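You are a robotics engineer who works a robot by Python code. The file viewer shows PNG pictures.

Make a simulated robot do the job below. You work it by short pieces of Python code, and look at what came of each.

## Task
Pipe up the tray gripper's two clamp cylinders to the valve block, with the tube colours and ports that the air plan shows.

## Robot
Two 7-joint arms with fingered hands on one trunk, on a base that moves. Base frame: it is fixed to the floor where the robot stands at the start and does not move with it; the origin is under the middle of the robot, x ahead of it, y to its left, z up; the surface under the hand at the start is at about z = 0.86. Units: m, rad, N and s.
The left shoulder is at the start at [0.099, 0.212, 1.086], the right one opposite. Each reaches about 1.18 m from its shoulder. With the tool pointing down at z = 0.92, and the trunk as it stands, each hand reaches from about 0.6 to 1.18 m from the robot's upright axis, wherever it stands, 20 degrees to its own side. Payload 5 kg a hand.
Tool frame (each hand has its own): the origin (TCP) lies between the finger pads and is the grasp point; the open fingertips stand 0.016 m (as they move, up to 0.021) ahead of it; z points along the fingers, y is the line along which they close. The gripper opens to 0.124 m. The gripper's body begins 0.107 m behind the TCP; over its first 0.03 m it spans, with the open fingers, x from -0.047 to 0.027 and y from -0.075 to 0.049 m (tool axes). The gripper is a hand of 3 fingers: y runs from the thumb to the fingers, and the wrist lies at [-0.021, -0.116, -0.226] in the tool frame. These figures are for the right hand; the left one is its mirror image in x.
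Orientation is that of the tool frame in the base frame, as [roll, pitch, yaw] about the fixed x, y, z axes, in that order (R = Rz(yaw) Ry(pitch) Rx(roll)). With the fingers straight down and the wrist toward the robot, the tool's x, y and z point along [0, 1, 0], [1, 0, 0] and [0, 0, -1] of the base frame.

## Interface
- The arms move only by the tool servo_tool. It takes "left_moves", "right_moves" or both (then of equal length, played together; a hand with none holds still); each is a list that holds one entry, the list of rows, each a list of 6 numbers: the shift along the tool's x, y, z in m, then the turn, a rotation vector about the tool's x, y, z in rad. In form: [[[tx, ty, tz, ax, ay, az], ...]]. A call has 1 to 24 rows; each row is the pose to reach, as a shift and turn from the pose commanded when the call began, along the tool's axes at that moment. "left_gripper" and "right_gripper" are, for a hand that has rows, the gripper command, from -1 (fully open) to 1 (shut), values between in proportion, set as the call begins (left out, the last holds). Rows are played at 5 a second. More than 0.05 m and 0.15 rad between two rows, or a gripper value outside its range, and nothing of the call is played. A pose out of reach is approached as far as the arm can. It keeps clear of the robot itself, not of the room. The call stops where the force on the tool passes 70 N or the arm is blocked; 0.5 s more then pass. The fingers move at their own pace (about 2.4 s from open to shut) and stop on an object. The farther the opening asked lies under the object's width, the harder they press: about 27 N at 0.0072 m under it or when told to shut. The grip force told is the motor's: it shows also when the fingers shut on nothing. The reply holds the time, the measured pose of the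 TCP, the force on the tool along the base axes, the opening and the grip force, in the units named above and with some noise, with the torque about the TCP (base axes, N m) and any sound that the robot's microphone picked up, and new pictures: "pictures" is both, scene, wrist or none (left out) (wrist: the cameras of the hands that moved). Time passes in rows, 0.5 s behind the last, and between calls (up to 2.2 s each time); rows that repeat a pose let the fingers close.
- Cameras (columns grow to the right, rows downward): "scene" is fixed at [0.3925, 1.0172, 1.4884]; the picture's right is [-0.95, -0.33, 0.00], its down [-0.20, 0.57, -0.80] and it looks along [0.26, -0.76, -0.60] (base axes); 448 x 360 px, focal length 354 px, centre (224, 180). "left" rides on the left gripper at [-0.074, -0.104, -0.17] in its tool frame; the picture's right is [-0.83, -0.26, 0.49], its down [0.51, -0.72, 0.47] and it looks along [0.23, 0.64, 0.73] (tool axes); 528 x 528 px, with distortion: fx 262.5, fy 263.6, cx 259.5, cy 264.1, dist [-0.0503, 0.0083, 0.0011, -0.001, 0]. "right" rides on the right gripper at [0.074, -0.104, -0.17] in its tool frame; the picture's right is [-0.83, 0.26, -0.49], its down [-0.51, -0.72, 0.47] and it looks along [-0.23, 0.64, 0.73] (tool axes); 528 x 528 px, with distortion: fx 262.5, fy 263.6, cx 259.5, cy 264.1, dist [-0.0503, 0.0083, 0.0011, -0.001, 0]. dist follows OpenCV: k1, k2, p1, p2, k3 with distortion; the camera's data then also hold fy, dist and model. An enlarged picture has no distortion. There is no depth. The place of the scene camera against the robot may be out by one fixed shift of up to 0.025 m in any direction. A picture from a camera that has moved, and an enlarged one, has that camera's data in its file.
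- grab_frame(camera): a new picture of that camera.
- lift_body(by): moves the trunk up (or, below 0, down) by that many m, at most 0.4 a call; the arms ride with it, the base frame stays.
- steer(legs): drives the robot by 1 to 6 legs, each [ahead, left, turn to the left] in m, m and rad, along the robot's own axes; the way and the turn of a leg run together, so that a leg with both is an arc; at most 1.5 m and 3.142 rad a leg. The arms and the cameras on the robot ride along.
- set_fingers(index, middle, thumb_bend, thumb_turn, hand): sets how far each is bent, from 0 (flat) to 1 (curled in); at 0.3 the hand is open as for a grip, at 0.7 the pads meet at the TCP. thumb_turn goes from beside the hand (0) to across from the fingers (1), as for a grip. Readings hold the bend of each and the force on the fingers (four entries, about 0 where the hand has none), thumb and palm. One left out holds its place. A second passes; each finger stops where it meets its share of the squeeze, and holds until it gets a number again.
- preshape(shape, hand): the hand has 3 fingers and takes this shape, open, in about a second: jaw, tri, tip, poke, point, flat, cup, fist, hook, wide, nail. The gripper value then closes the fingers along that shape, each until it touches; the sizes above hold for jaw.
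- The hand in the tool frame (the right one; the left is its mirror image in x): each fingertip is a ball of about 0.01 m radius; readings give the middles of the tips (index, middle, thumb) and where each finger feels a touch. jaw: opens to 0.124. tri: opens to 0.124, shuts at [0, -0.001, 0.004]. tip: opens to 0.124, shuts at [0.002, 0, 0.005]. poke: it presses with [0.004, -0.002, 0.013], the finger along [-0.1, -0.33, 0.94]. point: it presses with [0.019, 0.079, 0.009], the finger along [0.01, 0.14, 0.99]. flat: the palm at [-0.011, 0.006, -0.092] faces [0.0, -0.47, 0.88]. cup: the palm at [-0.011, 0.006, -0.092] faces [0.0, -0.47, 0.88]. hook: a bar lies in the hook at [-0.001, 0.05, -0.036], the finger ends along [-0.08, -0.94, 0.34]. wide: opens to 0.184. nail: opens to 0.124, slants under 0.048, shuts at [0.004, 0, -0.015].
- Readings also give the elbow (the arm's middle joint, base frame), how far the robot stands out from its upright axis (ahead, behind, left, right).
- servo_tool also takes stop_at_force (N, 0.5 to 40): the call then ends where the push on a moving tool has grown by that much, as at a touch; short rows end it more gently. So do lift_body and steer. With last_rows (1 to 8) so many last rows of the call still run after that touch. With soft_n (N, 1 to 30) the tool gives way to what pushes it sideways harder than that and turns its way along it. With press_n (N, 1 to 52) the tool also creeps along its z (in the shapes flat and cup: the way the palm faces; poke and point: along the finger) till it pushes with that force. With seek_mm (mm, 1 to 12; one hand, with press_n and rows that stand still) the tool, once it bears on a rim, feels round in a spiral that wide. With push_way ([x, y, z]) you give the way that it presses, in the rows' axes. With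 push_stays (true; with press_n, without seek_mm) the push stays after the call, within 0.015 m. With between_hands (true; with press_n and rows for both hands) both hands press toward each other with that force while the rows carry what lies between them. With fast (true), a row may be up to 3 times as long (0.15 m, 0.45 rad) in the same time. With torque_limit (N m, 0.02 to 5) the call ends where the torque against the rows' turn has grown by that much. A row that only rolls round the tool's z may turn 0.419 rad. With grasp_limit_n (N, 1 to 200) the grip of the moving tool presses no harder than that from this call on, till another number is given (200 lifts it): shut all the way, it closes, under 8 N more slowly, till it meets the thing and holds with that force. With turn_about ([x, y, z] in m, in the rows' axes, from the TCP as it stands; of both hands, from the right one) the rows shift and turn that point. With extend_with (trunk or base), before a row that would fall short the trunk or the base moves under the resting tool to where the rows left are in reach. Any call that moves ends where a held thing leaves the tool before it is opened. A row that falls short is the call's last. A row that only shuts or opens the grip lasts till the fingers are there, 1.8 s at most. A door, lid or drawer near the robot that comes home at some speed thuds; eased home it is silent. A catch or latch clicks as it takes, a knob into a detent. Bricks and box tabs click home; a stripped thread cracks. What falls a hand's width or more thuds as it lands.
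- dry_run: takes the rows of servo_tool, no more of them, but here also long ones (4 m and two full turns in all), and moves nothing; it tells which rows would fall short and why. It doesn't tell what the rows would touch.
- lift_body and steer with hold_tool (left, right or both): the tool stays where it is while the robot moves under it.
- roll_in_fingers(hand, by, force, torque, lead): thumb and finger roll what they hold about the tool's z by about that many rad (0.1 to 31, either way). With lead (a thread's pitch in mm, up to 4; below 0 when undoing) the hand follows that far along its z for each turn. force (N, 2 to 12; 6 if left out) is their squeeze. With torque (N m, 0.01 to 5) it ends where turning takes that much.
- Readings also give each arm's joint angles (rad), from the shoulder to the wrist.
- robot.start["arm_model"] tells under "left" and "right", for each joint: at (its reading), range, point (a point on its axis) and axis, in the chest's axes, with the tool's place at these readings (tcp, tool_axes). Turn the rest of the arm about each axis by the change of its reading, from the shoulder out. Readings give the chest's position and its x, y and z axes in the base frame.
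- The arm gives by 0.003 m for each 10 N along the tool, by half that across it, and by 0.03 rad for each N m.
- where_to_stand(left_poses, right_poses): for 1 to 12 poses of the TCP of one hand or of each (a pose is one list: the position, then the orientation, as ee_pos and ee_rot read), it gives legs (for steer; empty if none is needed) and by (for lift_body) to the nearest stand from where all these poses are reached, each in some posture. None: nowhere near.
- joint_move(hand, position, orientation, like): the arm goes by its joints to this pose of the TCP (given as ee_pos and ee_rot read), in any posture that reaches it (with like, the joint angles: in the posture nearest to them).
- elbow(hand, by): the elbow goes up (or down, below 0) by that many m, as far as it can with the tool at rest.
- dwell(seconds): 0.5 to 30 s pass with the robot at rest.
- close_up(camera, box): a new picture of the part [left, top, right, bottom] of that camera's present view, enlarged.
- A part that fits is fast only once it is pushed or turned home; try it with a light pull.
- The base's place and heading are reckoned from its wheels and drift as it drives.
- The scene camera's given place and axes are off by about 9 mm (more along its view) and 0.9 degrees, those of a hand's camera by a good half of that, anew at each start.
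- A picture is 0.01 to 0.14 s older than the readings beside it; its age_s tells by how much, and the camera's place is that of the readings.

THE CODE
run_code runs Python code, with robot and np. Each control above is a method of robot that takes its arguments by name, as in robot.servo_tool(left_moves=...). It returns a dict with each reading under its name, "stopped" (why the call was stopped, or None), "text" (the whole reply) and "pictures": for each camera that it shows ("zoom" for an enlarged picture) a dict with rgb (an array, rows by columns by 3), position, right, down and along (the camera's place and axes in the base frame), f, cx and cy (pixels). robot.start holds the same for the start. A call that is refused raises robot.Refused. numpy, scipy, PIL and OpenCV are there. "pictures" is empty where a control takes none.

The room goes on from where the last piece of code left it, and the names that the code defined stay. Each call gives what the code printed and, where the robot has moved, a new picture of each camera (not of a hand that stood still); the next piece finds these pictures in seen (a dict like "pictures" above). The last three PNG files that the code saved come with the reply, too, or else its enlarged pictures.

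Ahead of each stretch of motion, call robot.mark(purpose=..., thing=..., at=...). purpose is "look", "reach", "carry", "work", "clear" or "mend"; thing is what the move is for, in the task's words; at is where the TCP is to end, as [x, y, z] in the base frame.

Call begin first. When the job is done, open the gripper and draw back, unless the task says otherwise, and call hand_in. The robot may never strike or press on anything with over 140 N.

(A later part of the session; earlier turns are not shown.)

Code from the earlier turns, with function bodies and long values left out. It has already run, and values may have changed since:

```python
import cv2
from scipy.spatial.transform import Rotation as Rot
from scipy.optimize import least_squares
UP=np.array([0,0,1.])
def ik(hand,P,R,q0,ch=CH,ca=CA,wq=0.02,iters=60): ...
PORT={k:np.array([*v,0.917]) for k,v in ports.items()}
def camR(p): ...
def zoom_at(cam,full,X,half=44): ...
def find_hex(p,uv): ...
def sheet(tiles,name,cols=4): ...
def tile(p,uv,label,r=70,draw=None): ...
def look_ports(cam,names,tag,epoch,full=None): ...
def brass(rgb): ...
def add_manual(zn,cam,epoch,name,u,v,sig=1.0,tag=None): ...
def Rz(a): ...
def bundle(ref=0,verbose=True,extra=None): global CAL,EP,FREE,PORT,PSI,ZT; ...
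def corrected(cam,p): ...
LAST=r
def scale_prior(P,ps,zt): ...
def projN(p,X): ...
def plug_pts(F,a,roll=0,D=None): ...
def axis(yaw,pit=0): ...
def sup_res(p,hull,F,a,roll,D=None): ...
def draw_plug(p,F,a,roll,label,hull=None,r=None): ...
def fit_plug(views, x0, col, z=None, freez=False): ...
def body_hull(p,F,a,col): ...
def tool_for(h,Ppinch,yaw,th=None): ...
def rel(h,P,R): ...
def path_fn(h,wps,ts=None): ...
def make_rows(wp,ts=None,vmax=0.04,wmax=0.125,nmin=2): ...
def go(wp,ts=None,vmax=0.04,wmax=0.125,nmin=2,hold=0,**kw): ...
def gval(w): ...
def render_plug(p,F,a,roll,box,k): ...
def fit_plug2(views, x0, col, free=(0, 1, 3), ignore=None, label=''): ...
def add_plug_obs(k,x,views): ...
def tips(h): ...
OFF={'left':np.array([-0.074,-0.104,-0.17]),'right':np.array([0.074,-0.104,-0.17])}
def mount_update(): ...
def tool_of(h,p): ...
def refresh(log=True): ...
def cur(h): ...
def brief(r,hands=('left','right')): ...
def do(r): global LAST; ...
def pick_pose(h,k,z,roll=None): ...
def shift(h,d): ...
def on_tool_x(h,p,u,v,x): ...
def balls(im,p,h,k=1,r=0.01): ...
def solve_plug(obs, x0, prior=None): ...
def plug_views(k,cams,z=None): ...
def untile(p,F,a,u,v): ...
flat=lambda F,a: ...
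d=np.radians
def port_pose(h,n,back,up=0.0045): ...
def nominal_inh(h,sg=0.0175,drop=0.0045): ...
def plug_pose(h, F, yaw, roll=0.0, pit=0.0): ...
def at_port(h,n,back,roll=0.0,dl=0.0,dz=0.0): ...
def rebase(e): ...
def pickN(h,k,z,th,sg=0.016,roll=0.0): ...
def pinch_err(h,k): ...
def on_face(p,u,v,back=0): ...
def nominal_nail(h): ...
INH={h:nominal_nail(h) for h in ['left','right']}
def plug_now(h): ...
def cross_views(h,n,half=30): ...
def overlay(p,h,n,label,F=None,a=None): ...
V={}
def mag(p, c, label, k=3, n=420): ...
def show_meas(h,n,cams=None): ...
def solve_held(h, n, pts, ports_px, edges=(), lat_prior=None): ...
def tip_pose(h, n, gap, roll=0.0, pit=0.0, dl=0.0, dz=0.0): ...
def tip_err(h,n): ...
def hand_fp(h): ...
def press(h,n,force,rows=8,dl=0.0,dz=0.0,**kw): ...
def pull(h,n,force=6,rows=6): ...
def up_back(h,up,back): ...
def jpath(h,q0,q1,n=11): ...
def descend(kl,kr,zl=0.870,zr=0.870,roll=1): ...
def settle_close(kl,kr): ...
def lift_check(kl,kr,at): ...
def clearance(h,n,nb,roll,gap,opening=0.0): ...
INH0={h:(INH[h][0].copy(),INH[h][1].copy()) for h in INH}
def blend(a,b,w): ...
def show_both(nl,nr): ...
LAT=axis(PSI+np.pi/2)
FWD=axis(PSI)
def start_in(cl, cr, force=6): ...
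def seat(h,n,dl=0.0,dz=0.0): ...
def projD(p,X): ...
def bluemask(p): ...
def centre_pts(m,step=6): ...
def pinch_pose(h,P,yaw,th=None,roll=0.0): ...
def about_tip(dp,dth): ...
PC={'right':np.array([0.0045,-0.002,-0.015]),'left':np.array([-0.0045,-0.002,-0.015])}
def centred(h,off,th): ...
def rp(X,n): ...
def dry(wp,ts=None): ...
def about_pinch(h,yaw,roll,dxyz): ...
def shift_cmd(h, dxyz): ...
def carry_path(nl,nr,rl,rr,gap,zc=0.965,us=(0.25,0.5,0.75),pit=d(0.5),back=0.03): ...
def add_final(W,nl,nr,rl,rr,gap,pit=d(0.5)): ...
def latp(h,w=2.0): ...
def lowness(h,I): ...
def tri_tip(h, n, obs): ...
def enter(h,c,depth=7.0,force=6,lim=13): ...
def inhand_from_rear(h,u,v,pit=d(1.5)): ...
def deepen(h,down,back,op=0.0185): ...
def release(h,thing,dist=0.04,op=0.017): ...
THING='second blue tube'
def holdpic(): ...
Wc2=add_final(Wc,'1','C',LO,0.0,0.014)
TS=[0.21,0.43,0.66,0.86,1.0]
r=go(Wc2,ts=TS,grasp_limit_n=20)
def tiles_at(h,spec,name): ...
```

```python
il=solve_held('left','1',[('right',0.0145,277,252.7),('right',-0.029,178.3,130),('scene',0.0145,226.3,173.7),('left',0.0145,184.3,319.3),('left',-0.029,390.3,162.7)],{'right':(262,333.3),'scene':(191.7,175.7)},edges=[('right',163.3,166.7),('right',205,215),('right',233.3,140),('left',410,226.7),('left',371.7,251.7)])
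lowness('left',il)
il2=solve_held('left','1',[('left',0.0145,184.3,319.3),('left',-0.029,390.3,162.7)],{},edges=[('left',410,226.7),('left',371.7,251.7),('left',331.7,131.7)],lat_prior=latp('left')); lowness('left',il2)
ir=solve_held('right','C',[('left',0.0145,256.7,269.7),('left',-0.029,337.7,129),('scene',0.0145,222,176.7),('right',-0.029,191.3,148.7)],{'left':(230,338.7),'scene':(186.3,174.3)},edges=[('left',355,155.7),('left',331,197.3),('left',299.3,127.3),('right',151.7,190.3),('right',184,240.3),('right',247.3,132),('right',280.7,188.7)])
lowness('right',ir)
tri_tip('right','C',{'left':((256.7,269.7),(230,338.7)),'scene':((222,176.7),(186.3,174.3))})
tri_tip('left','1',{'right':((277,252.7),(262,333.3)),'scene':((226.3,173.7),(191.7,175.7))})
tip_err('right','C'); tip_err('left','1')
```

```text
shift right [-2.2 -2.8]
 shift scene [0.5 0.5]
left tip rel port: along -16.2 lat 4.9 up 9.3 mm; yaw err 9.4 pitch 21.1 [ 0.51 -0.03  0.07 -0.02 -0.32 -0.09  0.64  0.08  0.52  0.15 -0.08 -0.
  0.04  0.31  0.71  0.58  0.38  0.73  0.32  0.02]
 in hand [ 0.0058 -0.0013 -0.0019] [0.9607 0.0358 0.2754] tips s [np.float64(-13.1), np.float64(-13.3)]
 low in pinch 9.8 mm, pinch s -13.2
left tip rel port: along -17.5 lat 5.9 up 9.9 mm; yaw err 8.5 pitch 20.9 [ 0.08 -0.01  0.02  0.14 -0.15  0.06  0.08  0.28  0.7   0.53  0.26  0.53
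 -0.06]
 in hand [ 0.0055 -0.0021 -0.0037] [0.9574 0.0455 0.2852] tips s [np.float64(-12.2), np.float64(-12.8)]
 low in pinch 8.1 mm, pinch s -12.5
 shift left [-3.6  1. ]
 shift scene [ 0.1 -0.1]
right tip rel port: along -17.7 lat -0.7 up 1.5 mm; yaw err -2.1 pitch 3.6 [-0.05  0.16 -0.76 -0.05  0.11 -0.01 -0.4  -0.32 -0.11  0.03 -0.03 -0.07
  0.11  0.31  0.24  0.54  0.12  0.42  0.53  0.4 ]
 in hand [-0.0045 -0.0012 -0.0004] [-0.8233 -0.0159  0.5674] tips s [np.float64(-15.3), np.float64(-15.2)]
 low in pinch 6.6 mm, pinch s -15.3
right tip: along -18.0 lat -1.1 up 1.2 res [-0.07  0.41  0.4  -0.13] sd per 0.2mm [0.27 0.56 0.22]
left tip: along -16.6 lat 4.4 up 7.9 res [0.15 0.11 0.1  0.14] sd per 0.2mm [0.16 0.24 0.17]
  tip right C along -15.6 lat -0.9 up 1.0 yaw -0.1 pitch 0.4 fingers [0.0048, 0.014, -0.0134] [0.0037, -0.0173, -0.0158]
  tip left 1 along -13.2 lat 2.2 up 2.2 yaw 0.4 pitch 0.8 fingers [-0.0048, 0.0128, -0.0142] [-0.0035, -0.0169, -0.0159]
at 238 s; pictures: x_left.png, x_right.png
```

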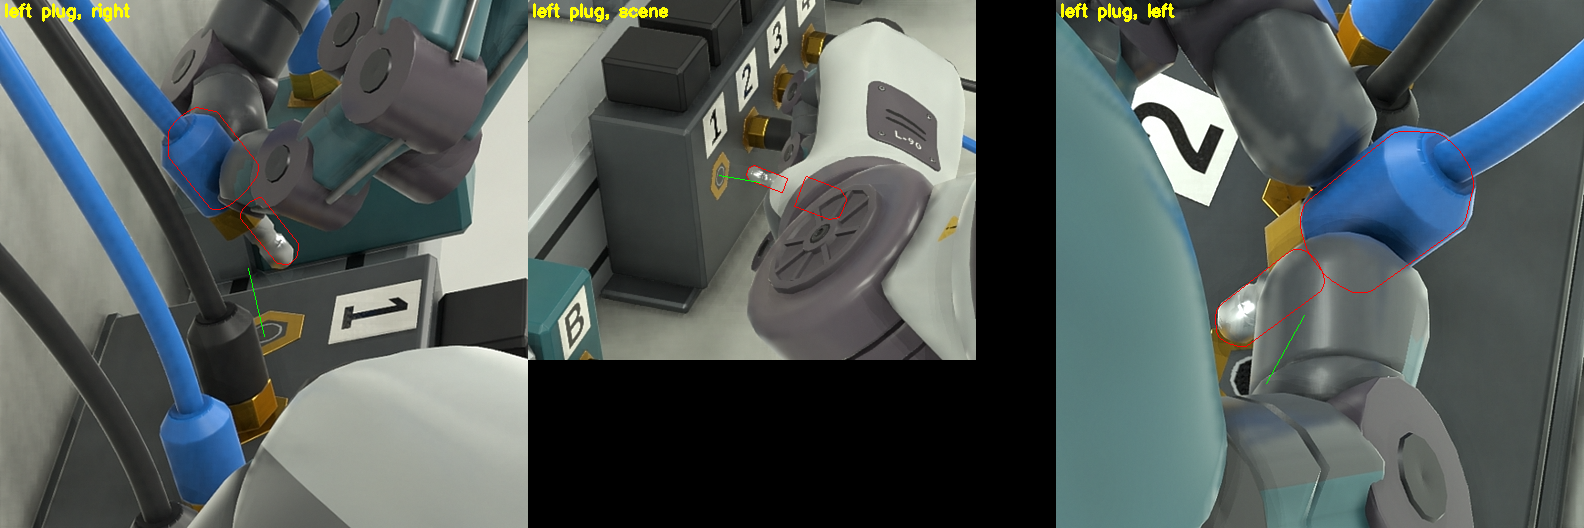

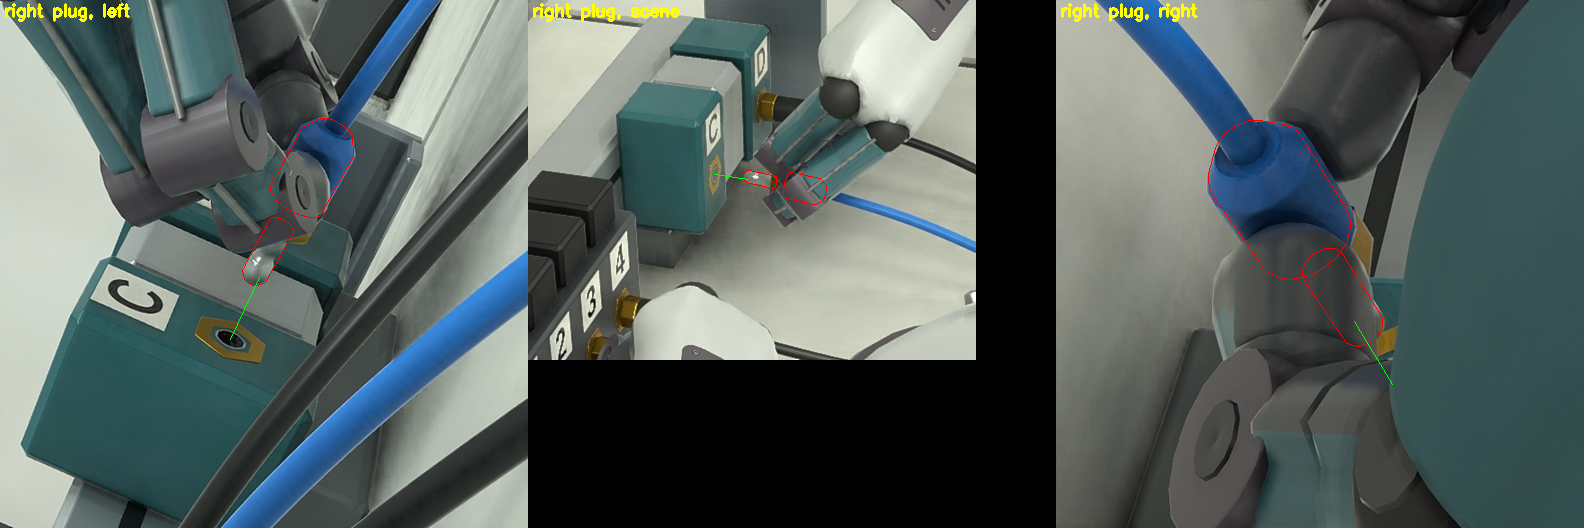

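```python
INH['left']=blend(il,il2,0.4); INH['right']=blend(ir,INH0['right'],0.15)
tip_err('left','1'); tip_err('right','C')
for ro in (8,12,16,20,25):
    W=tip_pose('left','1',-0.007,d(ro),d(2)); P,R=W
    kn=np.array([P+R@np.array([0.0135+dx,0.035+0.0095*np.cos(w),-0.041+0.0095*np.sin(w)]) for dx in (-0.0105,0.0105) for w in np.linspace(0,6.28,16)])
    k=kn[np.argmax(kn@FWD)]
    print(ro,clearance('left','1','2',d(ro),-0.007),clearance('left','1','2',d(ro),-0.007,0.005),'knuckle',rp(k,'1'),'cam',np.round(P+R@OFF['left'],3),'turn',np.round(np.degrees(Rot.from_matrix(R@cur('left')[1].T).as_rotvec()),1))
for ro in (16,20):
    W=tip_pose('left','1',0.008,d(ro),d(2))
    rows=make_rows({'left':[W]},vmax=0.01,wmax=0.06); rr=robot.dry_run(**rows); print(ro,len(rows['left_moves'][0]),rr['text'][:300])
```

```text
tip left 1 along -16.7 lat 5.3 up 9.6 yaw 9.0 pitch 21.1 fingers [-0.0048, 0.0128, -0.0142] [-0.0035, -0.0169, -0.0159]
  tip right C along -17.4 lat -0.8 up 1.5 yaw -1.8 pitch 3.1 fingers [0.0048, 0.014, -0.0134] [0.0037, -0.0173, -0.0158]
8 {'idx': -1.2, 'idx2': -1.2, 'idxhub': -1.6} {'idx': -2.2, 'idx2': -1.1, 'idxhub': -1.4} knuckle [ -1.4 -34.5  37.8] cam [0.647 0.399 1.033] turn [20.5 21.9 -4.1]
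12 {'idx': 1.4, 'idx2': 1.5, 'idxhub': 0.8} {'idx': 0.5, 'idx2': 1.6, 'idxhub': 1.0} knuckle [ -1.5 -28.   38.9] cam [0.647 0.408 1.025] turn [16.6 21.5 -4.9]
16 {'idx': 4.0, 'idx2': 4.2, 'idxhub': 3.3} {'idx': 3.0, 'idx2': 4.4, 'idxhub': 3.6} knuckle [ -1.5 -25.2  40.8] cam [0.647 0.415 1.016] turn [12.8 21.  -5.7]
20 {'idx': 6.4, 'idx2': 6.8, 'idxhub': 5.7} {'idx': 5.4, 'idx2': 7.2, 'idxhub': 6.3} knuckle [ -1.6 -22.3  42.4] cam [0.647 0.422 1.007] turn [ 8.9 20.5 -6.5]
25 {'idx': 9.3, 'idx2': 10.0, 'idxhub': 8.8} {'idx': 8.3, 'idx2': 10.6, 'idxhub': 9.6} knuckle [ -1.6 -18.6  44.2] cam [0.647 0.43  0.995] turn [ 4.  19.8 -7.6]
16 10 every row is in reach
left fingertips at the last pose, as now bent (base frame): [[0.759, 0.278, 0.924], [0.756, 0.311, 0.977], [0.757, 0.309, 0.918]]
20 9 every row is in reach
left fingertips at the last pose, as now bent (base frame): [[0.759, 0.279, 0.925], [0.756, 0.315, 0.976], [0.757, 0.309, 0.917]]
at 238 s; pictures: scene
```

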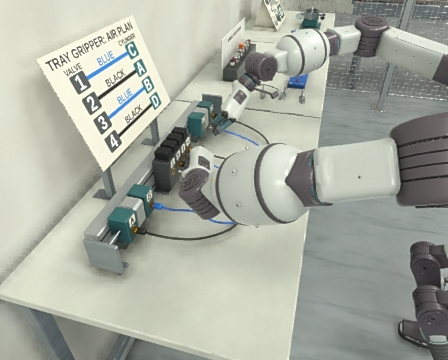

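```python
LO=d(20)
WL=tip_pose('left','1',0.008,LO,d(2)); WR=tip_pose('right','C',0.004,0.0,d(0.8))
robot.mark(purpose='carry',thing=THING+' (plugs to ports 1 and C)',at=[float(v) for v in WL[0]])
r=go({'left':[WL],'right':[WR]},vmax=0.01,wmax=0.055)
print(r.get('left_touch'),r.get('right_touch'))
tip_err('left','1'); tip_err('right','C')
show_both('1','C')
```

```text
t 240.8 stopped None
  left [0.7663 0.2888 0.9093] F [0.2, 0.0, 0.1] T [0.02, 0.01, -0.02] w 0.0082 gf 8.8 ff [8.2, 0.1, 0.1, 0.1, 8.4, 0.1] q [-0.42  2.55  0.46  1.18  0.43  0.92  1.04]
  right [0.7881 0.0254 0.9087] F [-0.1, -0.3, -0.6] T [0.01, 0.0, -0.01] w 0.0087 gf 8.9 ff [8.3, 0.0, 0.0, 0.0, 8.3, 0.1] q [ 2.34  0.54 -1.74  1.37  1.92 -0.65 -1.16]
  err left [-0.3 -0.3 -0.7] [-2.5  2.2 -4.2] rows 10
  err right [-0.2  0.5 -2.1] [ 2.4  3.6 -1.9] rows 10
[[0.0, 0.0074, -0.0062], None, [0.0008, -0.01, -0.006]] [[0.0015, 0.0062, -0.0075], None, [0.0006, -0.0089, -0.0086]]
  tip left 1 along -8.3 lat -0.4 up -0.8 yaw -0.2 pitch 1.9 fingers [-0.0048, 0.0128, -0.0142] [-0.0035, -0.0169, -0.0159]
  tip right C along -4.2 lat 0.4 up -2.2 yaw -0.1 pitch 0.6 fingers [0.0048, 0.014, -0.0134] [0.0037, -0.0173, -0.0158]
at 241 s; pictures: scene, right, left, x.png
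```

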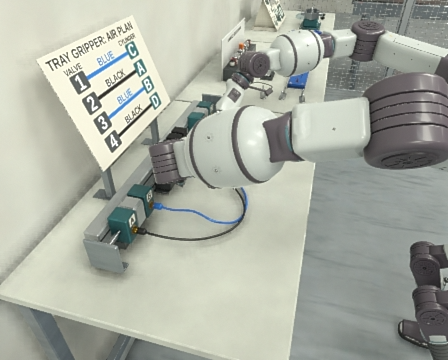

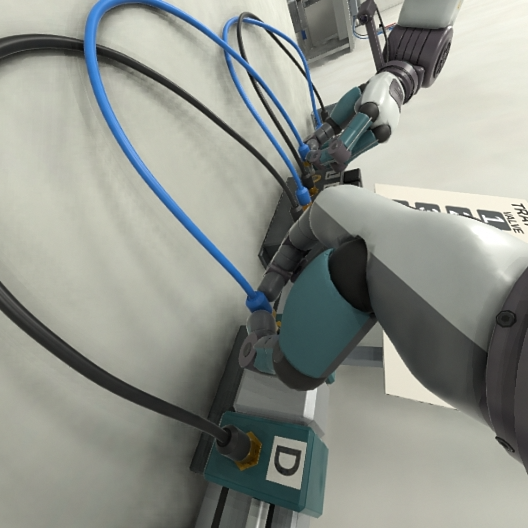

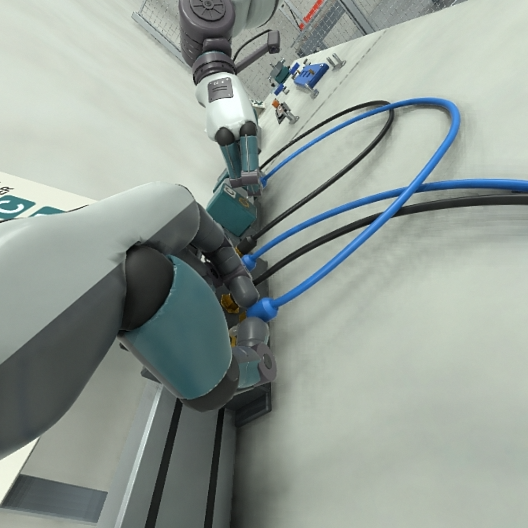

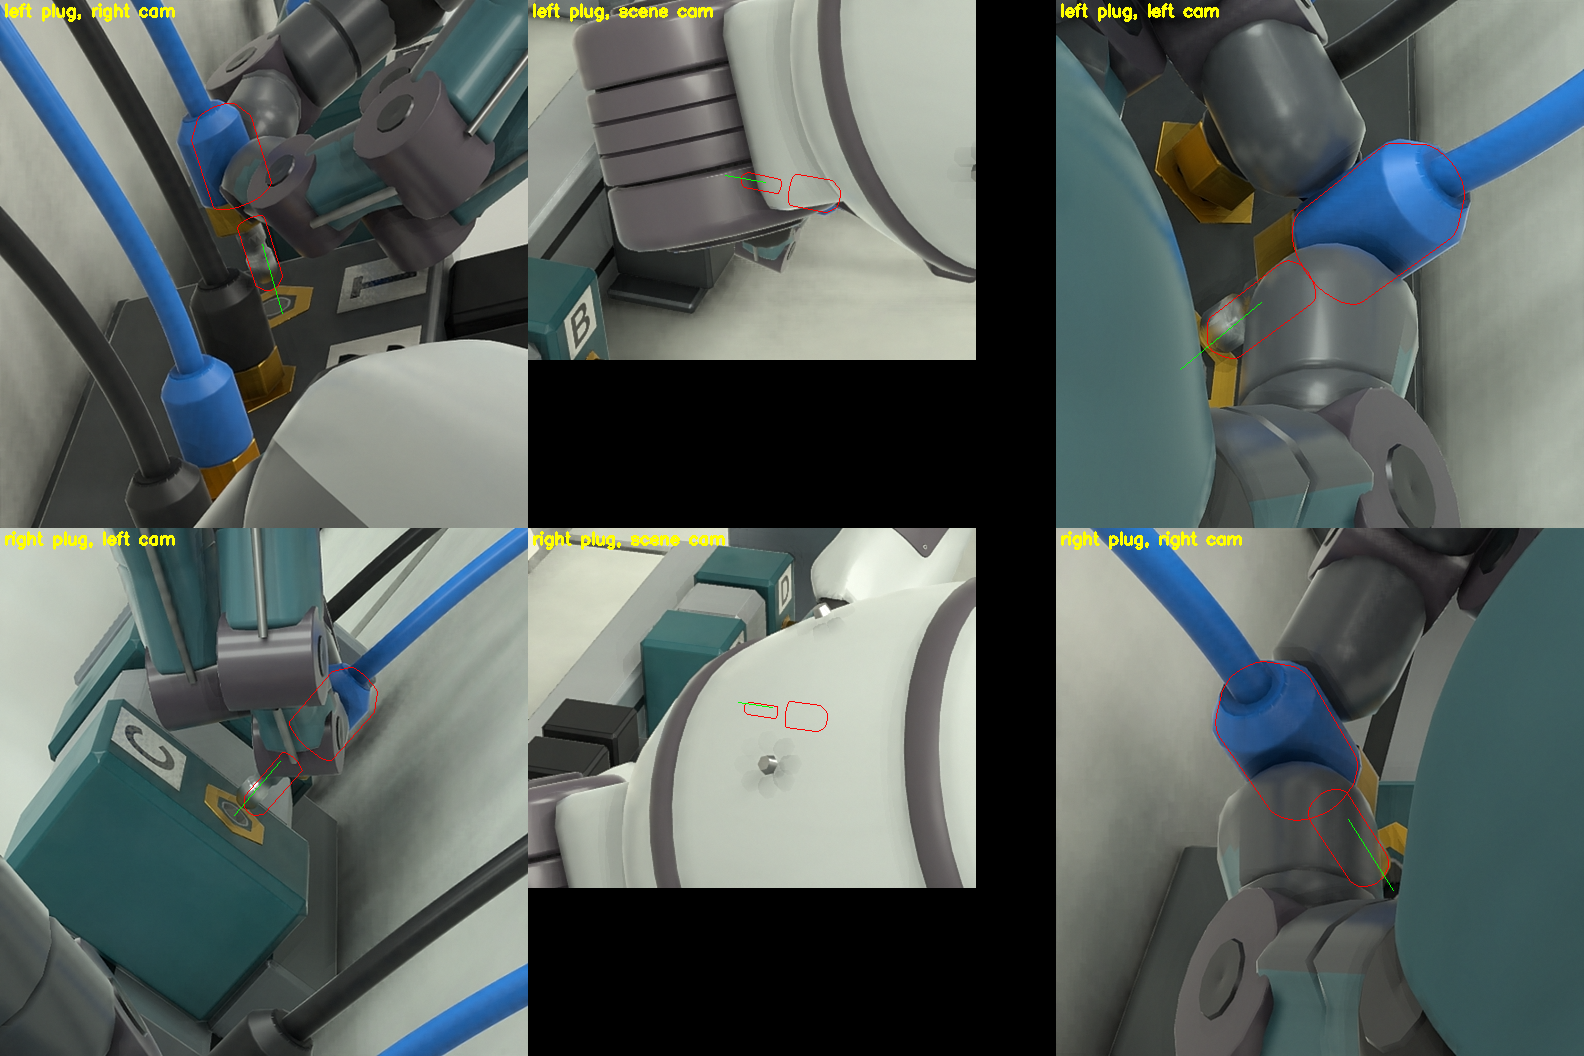

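```python
def zz(cam,X,half):
    full=robot.grab_frame(camera=cam)['pictures'][cam]; return corrected(cam,zoom_at(cam,corrected(cam,full),X,half=half))
tiles_at('left',[('right',(275,285)),('right',(215,150)),('left',(165,345)),('left',(365,195))],'m_left1.png')
tiles_at('right',[('left',(248,275)),('right',(330,335)),('right',(205,175))],'m_right1.png')
```

```text
at 241 s; pictures: m_left1.png, m_right1.png
```

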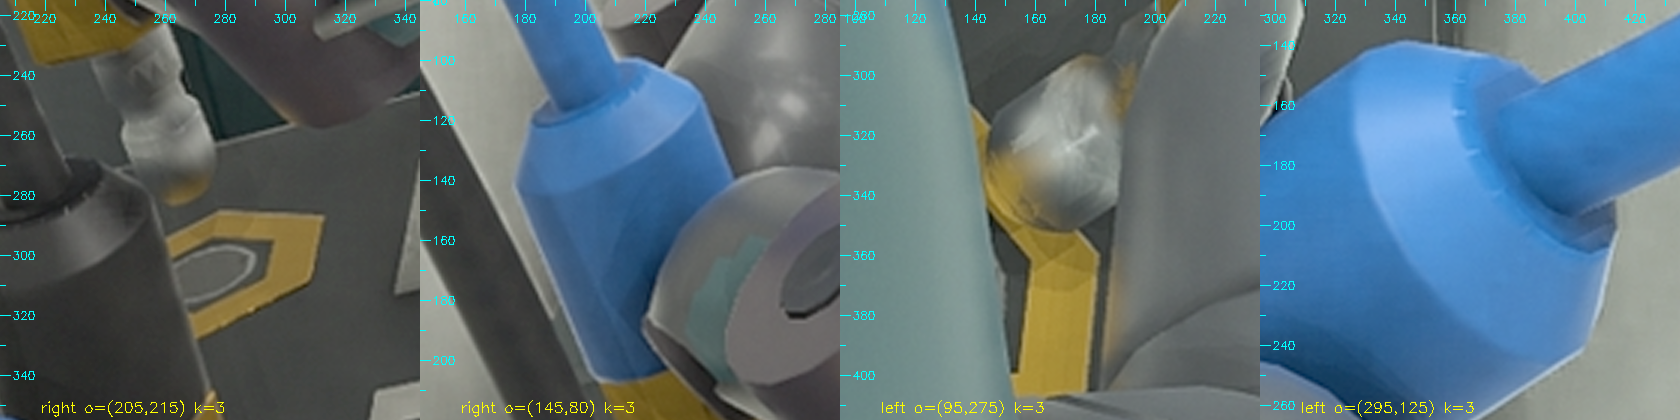

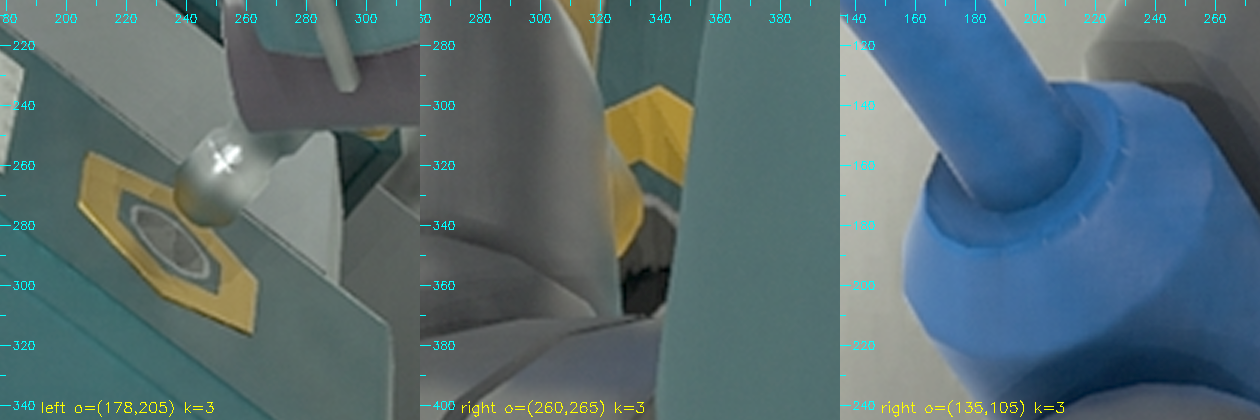

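```python
def hexv(n,R_,a0=np.pi/2): return np.array([PORT[n]+(LAT*np.cos(a0+k*np.pi/3)+UP*np.sin(a0+k*np.pi/3))*R_ for k in range(6)])
def fit_hex(p,n,pts,Rs=None,a0=np.pi/2):
    # pts: list of (kind,u,v); kind 0 outer, 1 inner
    def f(x):
        RR=Rs or (x[2],x[3]); out=[]
        for kind,u,v in pts:
            Q=np.array([projN(p,q) for q in hexv(n,RR[kind],a0)])+x[:2]; i=np.argmin(np.linalg.norm(Q-[u,v],axis=1)); out+=list(Q[i]-[u,v])
        return out+[(x[2]-0.012)*10,(x[3]-0.007)*10]
    best=min((least_squares(f,[dx,dy,0.012,0.007],x_scale=[1,1,1e-3,1e-3]) for dx in (-6,0,6) for dy in (-6,0,6)),key=lambda s:s.cost+1e-3*np.sum(s.x[:2]**2))
    print(n,'shift',np.round(best.x[:2],1),'R',np.round(best.x[2:],4),'res',np.round(best.fun[:-2],1)); return projN(p,PORT[n])+best.x[:2],best.x[2:]
T=lambda o,*q:(o[0]+q[0]/3,o[1]+q[1]/3)
o=(178,205); cC,RS=fit_hex(V['right']['left'],'C',[(0,*T(o,*q)) for q in [(90,151),(78,205),(162,299),(253,336),(257,280)]]+[(1,*T(o,*q)) for q in [(123,190),(117,221),(217,295),(221,263)]])
o=(205,215); c1r,_=fit_hex(V['left']['right'],'1',[(0,*T(o,*q)) for q in [(222,210),(325,216),(314,281)]]+[(1,*T(o,*q)) for q in [(218,238),(275,240),(269,277)]],tuple(RS))
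o=(95,275); c1l,_=fit_hex(V['left']['left'],'1',[(0,*T(o,259,257)),(1,*T(o,192,259)),(1,*T(o,180,374))],tuple(RS))
o=(260,265); cCr,_=fit_hex(V['right']['right'],'C',[(0,*T(o,240,86)),(1,*T(o,220,160))],tuple(RS))
print(cC,c1r,c1l,cCr)
tl=[]
for h,c,n,cc,ctr in [('left','right','1',c1r,(275,285)),('left','left','1',c1l,(165,345)),('right','left','C',cC,(248,275)),('right','right','C',cCr,(330,335))]:
    p=V[h][c]; im,o=mag(p,np.array(ctr,float),c); sh=cc-projN(p,PORT[n])
    for R_ in RS: cv2.polylines(im,[np.round((np.array([projN(p,q) for q in hexv(n,R_)])+sh-o)*3).astype(np.int32)],True,(255,0,0),1)
    cv2.line(im,*[tuple(int(v) for v in np.round((projN(p,PORT[n]-FWD*b)+sh-o)*3)) for b in (0,0.02)],(0,255,0),1); tl.append(im)
sheet(tl,'x.png',4)
```

```text
C shift [-7.5 -6.9] R [0.0119 0.0076] res [  3.7  -3.4   2.9   9.1   9.7   4.2  -2.1 -11.1  -3.5   7.6  -2.   -6.3
  -2.9   2.9  -2.3  -6.8  -3.6   3.9]
1 shift [  6.  -10.5] R [0.012 0.007] res [-8.2  4.   0.9 -8.7 -4.2  8.5 -0.8 -0.5  8.  -7.9  4.3  4.5]
1 shift [  1.2 -28.8] R [0.012 0.007] res [  7.3  11.7   6.8  -0.3 -14.1 -11.4]
C shift [ 15.9 -10.6] R [0.012 0.007] res [-6.8  2.5  6.8 -2.5]
[226.4896 280.0096] [287.7214 302.7401] [124.8499 340.5463] [352.738  351.8514]
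at 241 s; pictures: x.png
```

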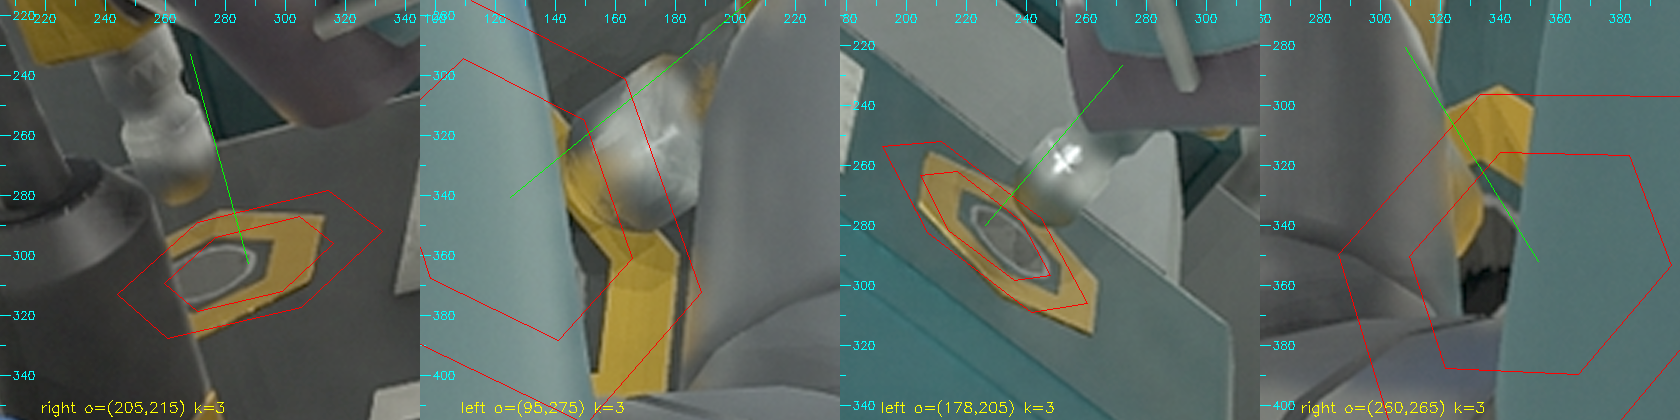

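```python
o=(178,205); cC,RS=fit_hex(V['right']['left'],'C',[(0,*T(o,*q)) for q in [(90,151),(78,205),(162,299),(253,336),(257,280)]]+[(1,*T(o,*q)) for q in [(123,190),(117,221),(217,295),(221,263)]],None,0.0)
o=(205,215); c1r,_=fit_hex(V['left']['right'],'1',[(0,*T(o,*q)) for q in [(222,210),(325,216),(314,281)]]+[(1,*T(o,*q)) for q in [(218,238),(275,240),(269,277)]],tuple(RS),0.0)
o=(95,275); c1l,_=fit_hex(V['left']['left'],'1',[(0,*T(o,259,257)),(1,*T(o,192,259)),(1,*T(o,180,374))],tuple(RS),0.0)
o=(260,265); cCr,_=fit_hex(V['right']['right'],'C',[(0,*T(o,240,86)),(1,*T(o,220,160))],tuple(RS),0.0)
print(cC,c1r,c1l,cCr)
def show_hex(specs,name='x.png'):
    tl=[]
    for h,c,n,cc,ctr in specs:
        p=V[h][c]; im,o=mag(p,np.array(ctr,float),c); sh=cc-projN(p,PORT[n])
        for R_ in RS: cv2.polylines(im,[np.round((np.array([projN(p,q) for q in hexv(n,R_,0.0)])+sh-o)*3).astype(np.int32)],True,(255,0,0),1)
        cv2.line(im,*[tuple(int(v) for v in np.round((projN(p,PORT[n]-FWD*b)+sh-o)*3)) for b in (0,0.02)],(0,255,0),1); tl.append(im)
    sheet(tl,name,len(tl))
show_hex([('left','right','1',c1r,(275,285)),('left','left','1',c1l,(165,345)),('right','left','C',cC,(248,275)),('right','right','C',cCr,(330,335))])
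tl_r=T((205,215),170,158); tl_l=T((95,275),217,160)
xl=tri_tip('left','1',{'right':(tl_r,c1r),'left':(tl_l,c1l)})
il=solve_held('left','1',[('right',0.0145,*tl_r),('right',-0.029,*T((145,80),166,106)),('left',0.0145,*tl_l),('left',-0.029,*T((295,125),277,156))],{'right':tuple(c1r),'left':tuple(c1l)},edges=[('right',*T((145,80),97,190)),('right',*T((145,80),170,375)),('right',*T((145,80),285,100)),('left',*T((295,125),325,348)),('left',*T((295,125),95,55))])
lowness('left',il)
```

```text
C shift [ 0.7 -0.8] R [0.0115 0.0066] res [-0.7  0.2  0.3 -0.9  0.3 -1.  -0.2 -0.3  0.2  0.8 -0.   0.3  0.4 -0.3
  0.   0.2 -0.2  0.9]
1 shift [-7.5 -6.8] R [0.012 0.007] res [ 0.4  0.2  0.7 -0.3 -0.3 -0.2 -0.5 -0.2  0.3  0.2 -0.5  0.3]
1 shift [ 1.9 -4.4] R [0.012 0.007] res [ 1.  -0.3 -0.4  1.  -0.6 -0.7]
C shift [-12.1  -7.8] R [0.012 0.007] res [-0.2 -0.6  0.2  0.6]
[234.6436 286.0632] [274.1979 306.458 ] [125.5784 364.9735] [324.7823 354.6462]
left tip: along -7.9 lat -0.0 up -0.1 res [0.4  0.12 0.4  0.07] sd per 0.2mm [0.18 0.21 0.16]
 shift right [-7.5 -6.8]
 shift left [ 1.9 -4.4]
left tip rel port: along -7.4 lat 0.0 up 0.1 mm; yaw err 1.6 pitch 5.2 [ 0.37  0.43  0.3  -0.24  0.4   0.15  0.14 -0.17  0.05 -0.   -0.01  0.06
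  0.12  0.3   0.54  0.88  0.66  0.79]
 in hand [ 0.0066 -0.0015 -0.0022] [0.9761 0.0292 0.2154] tips s [np.float64(-13.3), np.float64(-13.2)]
 low in pinch 10.2 mm, pinch s -13.2
at 241 s; pictures: x.png, x_left.png
```

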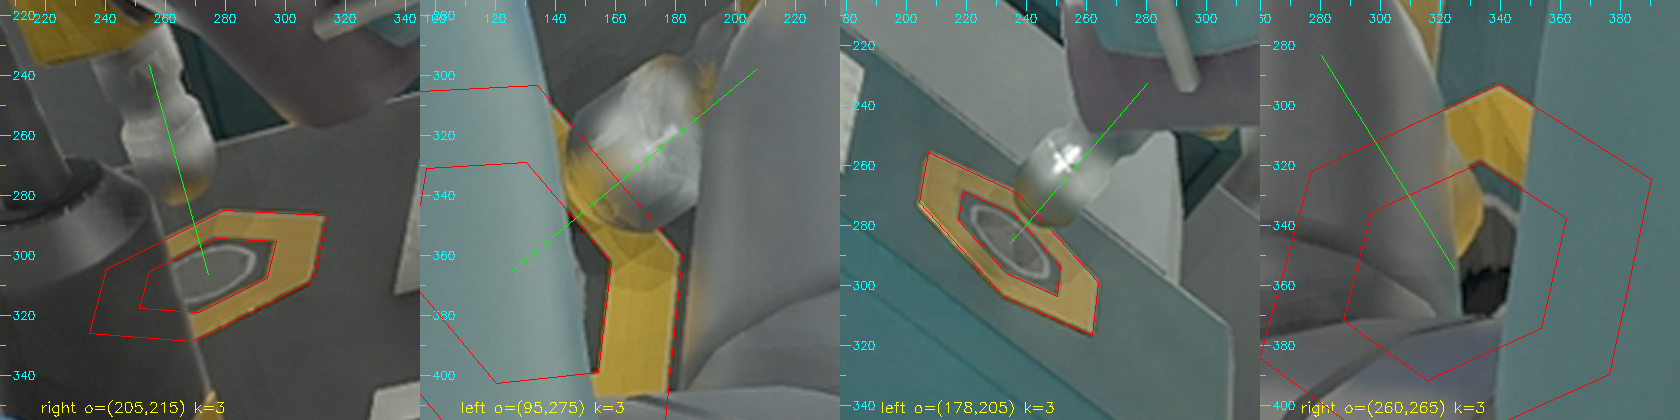

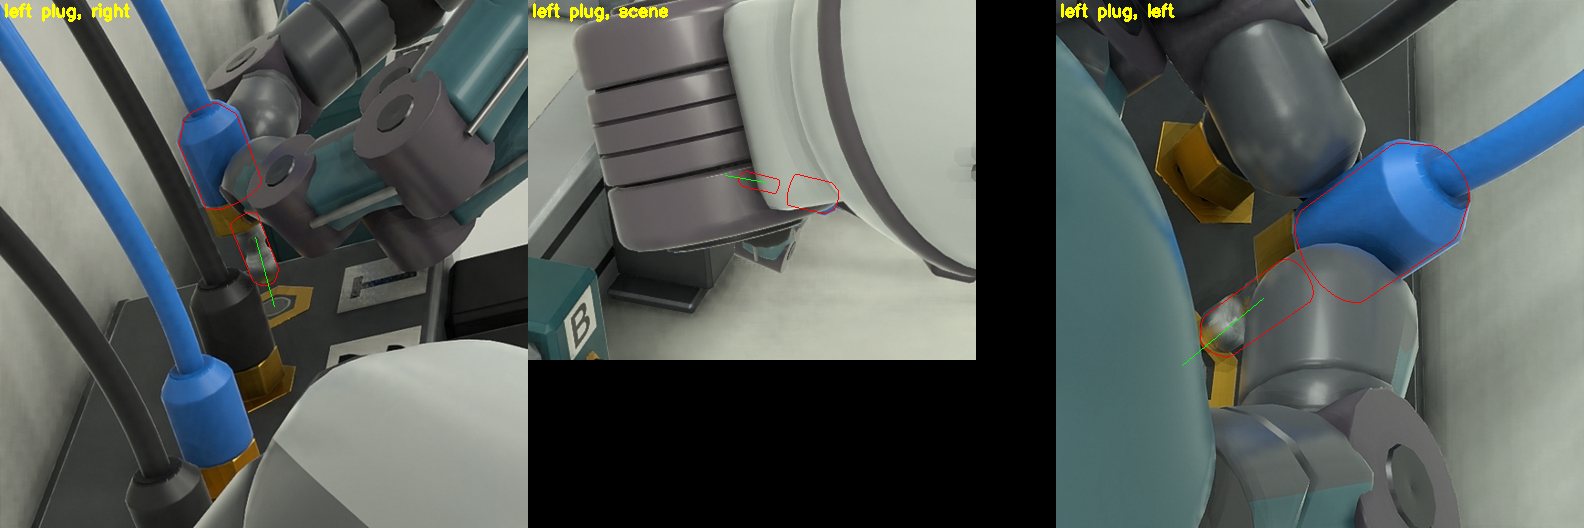

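```python
INH['left']=blend(il,INH['left'],0.2)
def about_tip(h,rotvec,dxyz):
    P,R=cur(h); Tt=P+R@(INH[h][0]+INH[h][1]*0.0145); Rr=Rot.from_rotvec(rotvec).as_matrix(); R2=Rr@R
    return Tt+np.array(dxyz)+Rr@(P-Tt),R2
rv=LAT*d(2.0)-UP*d(1.0)
robot.mark(purpose='work',thing='blue tube plug into port 1',at=[float(v) for v in cur('left')[0]+FWD*0.026])
r=go({'left':[about_tip('left',rv,FWD*0.0055-UP*0.0002),about_tip('left',rv,FWD*0.0115-UP*0.0002)]},ts=[0.5,1.0],vmax=0.0025,stop_at_force=3)
hand_fp('left'); print(r.get('left_touch')); tip_err('left','1')
V['left']=cross_views('left','1'); sheet([overlay(V['left'][c],'left','1',c) for c in ('right','left')],'x.png',2)
```

```text
t 242.4 stopped None
  left [0.7776 0.2895 0.9105] F [-0.5, 1.1, -0.2] T [-0.02, 0.01, 0.04] w 0.0082 gf 8.9 ff [7.6, 0.0, 0.0, 0.1, 8.2, 0.0] q [-0.5   2.52  0.63  1.09  0.24  0.96  1.18]
  right [0.7881 0.0254 0.9085] F [0.5, 0.3, -1.0] T [-0.01, -0.01, -0.02] w 0.0087 gf 8.7 ff [8.3, 0.0, 0.0, 0.0, 8.2, 0.0] q [ 2.34  0.54 -1.74  1.37  1.92 -0.65 -1.16]
  err left [ 0.  -0.4  0.7] [ 0.9 -2.1  1.2] rows 6
  F along -0.4 lat 1.1 up -0.2
[[0.0, 0.0067, -0.0059], None, [0.001, -0.0099, -0.0046]]
  tip left 1 along 3.9 lat -0.5 up 0.4 yaw 0.3 pitch 2.7 fingers [-0.0048, 0.0128, -0.0142] [-0.0038, -0.0172, -0.0161]
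at 242 s; pictures: scene, left, x.png
```

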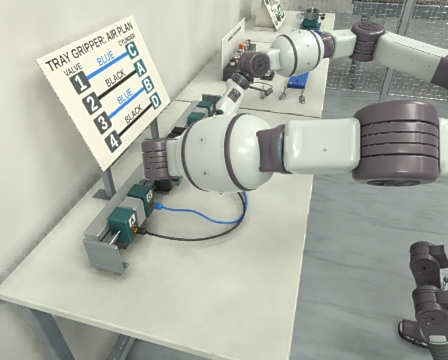

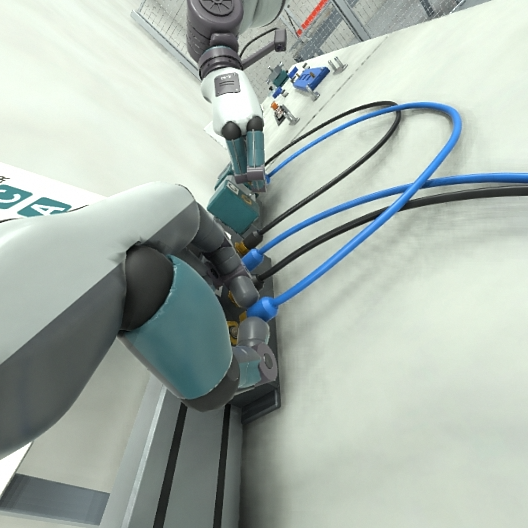

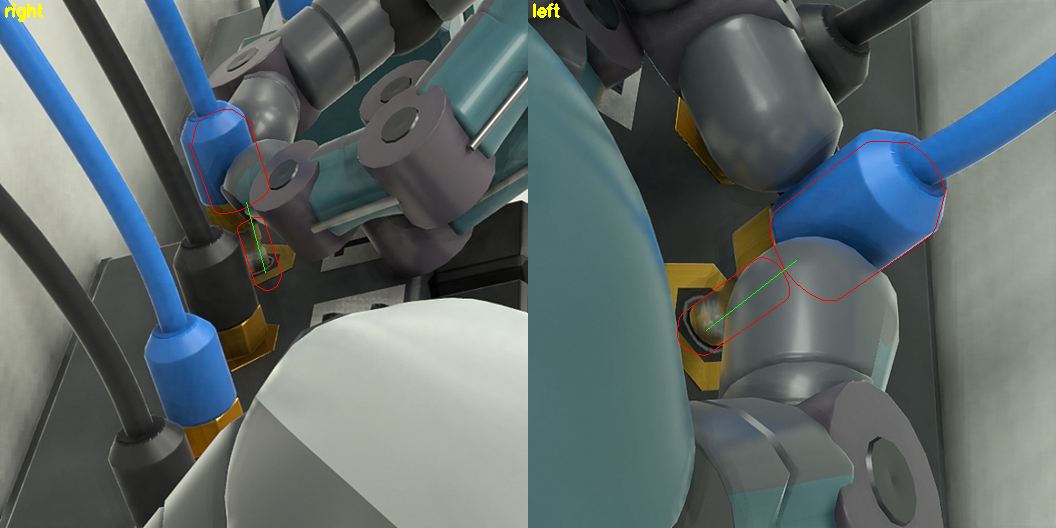

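```python
r=go({'left':[shift('left',FWD*0.0045+LAT*0.0002)]},vmax=0.0018,stop_at_force=4.5,grasp_limit_n=13)
hand_fp('left'); print(r.get('left_touch'),r['left_finger forces'],r['left_grip_width']); tip_err('left','1')
V['left']=cross_views('left','1'); sheet([overlay(V['left'][c],'left','1',c) for c in ('right','left')],'x.png',2)
```

```text
t 244.0 stopped stopped in row 4 (left hand): the force on the tool changed by as much as was asked; the commanded pose now lies on the row's line, as far along as the tool got
  left [0.7804 0.2903 0.91  ] F [-2.1, -0.5, -0.5] T [0.0, -0.01, 0.0] w 0.0082 gf 12.5 ff [10.7, 1.3, 0.0, 0.1, 11.2, 0.1] q [-0.56  2.48  0.76  1.07  0.1   0.96  1.25]
  right [0.7879 0.0252 0.9087] F [0.7, -1.1, 0.1] T [0.0, 0.01, 0.0] w 0.0087 gf 9.0 ff [8.3, 0.0, 0.0, 0.1, 8.1, 0.0] q [ 2.34  0.54 -1.74  1.37  1.92 -0.65 -1.16]
  err left [-1.7  0.4 -0.5] [ 0.2 -2.6  0.9] rows 4
  F along -2.1 lat -0.4 up -0.5
[[-0.0002, 0.0076, -0.0067], [0.026, 0.0294, -0.0349], [0.0024, -0.0097, -0.0056]] [10.7, 1.3, 0.0, 0.1, 11.2, 0.1] 0.0082
  tip left 1 along 6.7 lat 0.1 up -0.0 yaw 0.3 pitch 2.8 fingers [-0.0064, 0.0146, -0.0144] [-0.0023, -0.0164, -0.015]
at 244 s; pictures: scene, x.png
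```

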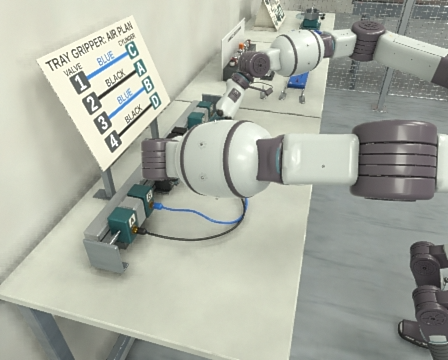

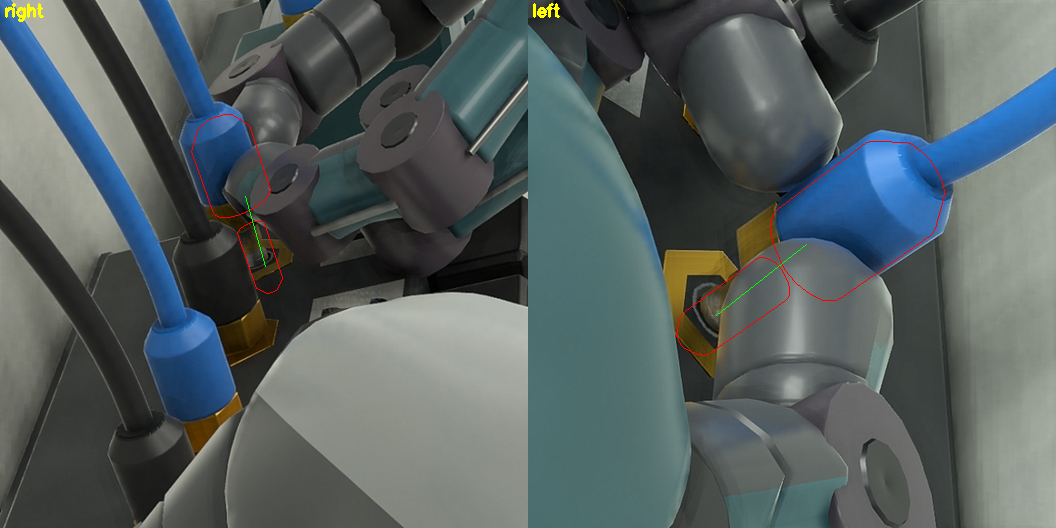

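```python
tiles_at('left',[('right',(255,235)),('right',(215,160)),('left',(190,300)),('left',(370,185))],'m_left1.png')
```

```text
at 244 s; pictures: m_left1.png
```

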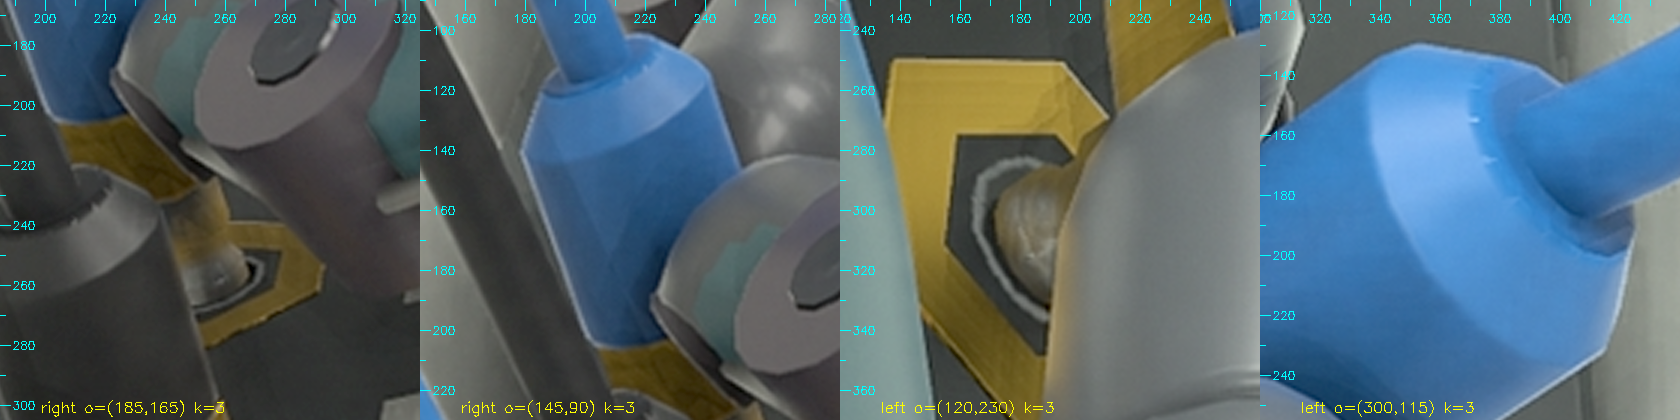

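```python
o=(185,165); c1r,_=fit_hex(V['left']['right'],'1',[(0,*T(o,318,291)),(1,*T(o,281,250)),(1,*T(o,276,288))],tuple(RS),0.0)
o=(120,230); c1l,_=fit_hex(V['left']['left'],'1',[(0,*T(o,51,60)),(0,*T(o,222,62)),(1,*T(o,118,135)),(1,*T(o,106,243))],tuple(RS),0.0)
def in_bore(n,w=3):
    def f(F,a):
        t=((PORT[n]-F)@FWD)/(a@FWD)+0.002; Q=F+a*t-PORT[n]; return [w*1000*(Q@LAT),w*1000*Q[2]]
    return f
il=solve_held('left','1',[('right',-0.029,*T((145,90),176,78)),('left',-0.029,*T((300,115),293,160))],{'right':tuple(c1r),'left':tuple(c1l)},edges=[('right',*T((145,90),103,160)),('right',*T((145,90),170,340)),('right',*T((145,90),293,80)),('left',*T((300,115),345,352)),('left',*T((300,115),110,70))],lat_prior=in_bore('1'))
lowness('left',il)
P,R=cur('left'); Fw=P+R@il[0]; aw=R@il[1]; print(rp(Fw,'1'),rp(Fw-aw*0.0178,'1'))
INH_low=il; LO=d(33); INH['left']=centred('left',0.0015,d(40))
Wg=plug_pose('left',Fw-FWD*0.0003,PSI,LO,d(2.0))
print('move',rp(Wg[0]+Wg[1]@PC['left'],'1'),'from',rp(P+R@PC['left'],'1'),'turn',np.round(np.degrees(Rot.from_matrix(Wg[1]@R.T).as_rotvec()),1),'cam',np.round(Wg[0]+Wg[1]@OFF['left'],3))
print(clearance('left','1','2',LO,-0.006,0.005),clearance('left','1','2',LO,-0.018))
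# clearance of nails and tips to the hanging plug along the path
def pinch_path(h,W1,n=6,lead=1.0):
    P,R=cur(h); C0=P+R@PC[h]; C1=W1[0]+W1[1]@PC[h]; rv=Rot.from_matrix(W1[1]@R.T).as_rotvec(); out=[]
    for u in np.linspace(0,1,n+1)[1:]:
        Ru=Rot.from_rotvec(rv*u).as_matrix()@R; out.append((C0+(C1-C0)*u**lead-Ru@PC[h],Ru))
    return out
for Pu,Ru in pinch_path('left',Wg):
    pts={'it':(-0.0052,0.0191,-0.0146),'tt':(-0.003,-0.0201,-0.0168),'inF':(0.003,0.012,-0.004),'inR':(-0.011,0.012,-0.004),'tnF':(0.003,-0.0135,-0.005),'tnR':(-0.011,-0.0135,-0.005)}; o_={}
    for k,q in pts.items():
        X=Pu+Ru@np.array(q)-Fw; s_=X@aw; rr=np.linalg.norm(X-aw*s_); o_[k]=round(float(1000*(rr-(0.0087 if s_>-0.012 else 0.0075)-(0.0085 if len(k)==2 else 0))),1)
    print(o_,'knuckle',rp(Pu+Ru@np.array([0.026,0.0294,-0.0349]),'1'))
W=[(P,R)]+pinch_path('left',Wg,2); rows=make_rows({'left':W},[0.22,0.61,1.0],vmax=0.005,wmax=0.08); print(len(rows['left_moves'][0]),robot.dry_run(**rows)['text'][:200])
```

```text
1 shift [-8.5 -6.5] R [0.012 0.007] res [ 0.4 -0.1  0.4  0.2 -0.8 -0. ]
1 shift [ 0.6 -4.7] R [0.012 0.007] res [ 0.4 -0.7 -0.2 -0.6 -0.1  0.5 -0.1  0.7]
 shift right [-8.5 -6.5]
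 shift left [ 0.6 -4.7]
left tip rel port: along 6.0 lat -0.0 up 0.3 mm; yaw err -0.2 pitch 3.7 [ 0.18 -0.16 -0.03  0.13 -0.03 -0.    0.   -0.02  0.03  0.43  0.38  0.97
  0.61  0.46 -0.01 -0.04]
 in hand [ 0.0058 -0.0015 -0.0025] [0.9752 0.0454 0.2168] tips s [np.float64(-13.7), np.float64(-11.2)]
 low in pinch 9.8 mm, pinch s -12.5
[-11.9   0.   -0.9] [-29.7   0.1  -2.1]
move [-30.1   0.9  -0.3] from [-25.2   3.3   7.7] turn [-11.7 -24.9   9.4] cam [0.606 0.409 0.915]
{'idx': 5.3, 'idx2': 8.7, 'idxhub': 6.5} {'idx': 6.0, 'idx2': 7.2, 'idxhub': 3.7}
{'it': 7.0, 'tt': 4.7, 'inF': 5.2, 'inR': 7.5, 'tnF': 2.9, 'tnR': 3.8} knuckle [ -3.7 -15.   45. ]
{'it': 6.7, 'tt': 3.9, 'inF': 5.4, 'inR': 8.1, 'tnF': 2.7, 'tnR': 4.1} knuckle [ -6.8 -13.3  45.8]
{'it': 6.5, 'tt': 3.2, 'inF': 5.5, 'inR': 8.7, 'tnF': 2.6, 'tnR': 4.7} knuckle [-10.1 -11.6  46.4]
{'it': 6.2, 'tt': 2.7, 'inF': 5.6, 'inR': 9.3, 'tnF': 2.5, 'tnR': 5.5} knuckle [-13.6  -9.9  46.7]
{'it': 5.8, 'tt': 2.4, 'inF': 5.6, 'inR': 9.9, 'tnF': 2.6, 'tnR': 6.4} knuckle [-17.3  -8.2  46.7]
{'it': 5.5, 'tt': 2.3, 'inF': 5.5, 'inR': 10.4, 'tnF': 2.7, 'tnR': 7.4} knuckle [-21.1  -6.5  46.4]
14 every row is in reach
left fingertips at the last pose, as now bent (base frame): [[0.767, 0.28, 0.922], [0.742, 0.322, 0.958], [0.768, 0.307, 0.907]]
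at 244 s; pictures: scene, x_left.png
```

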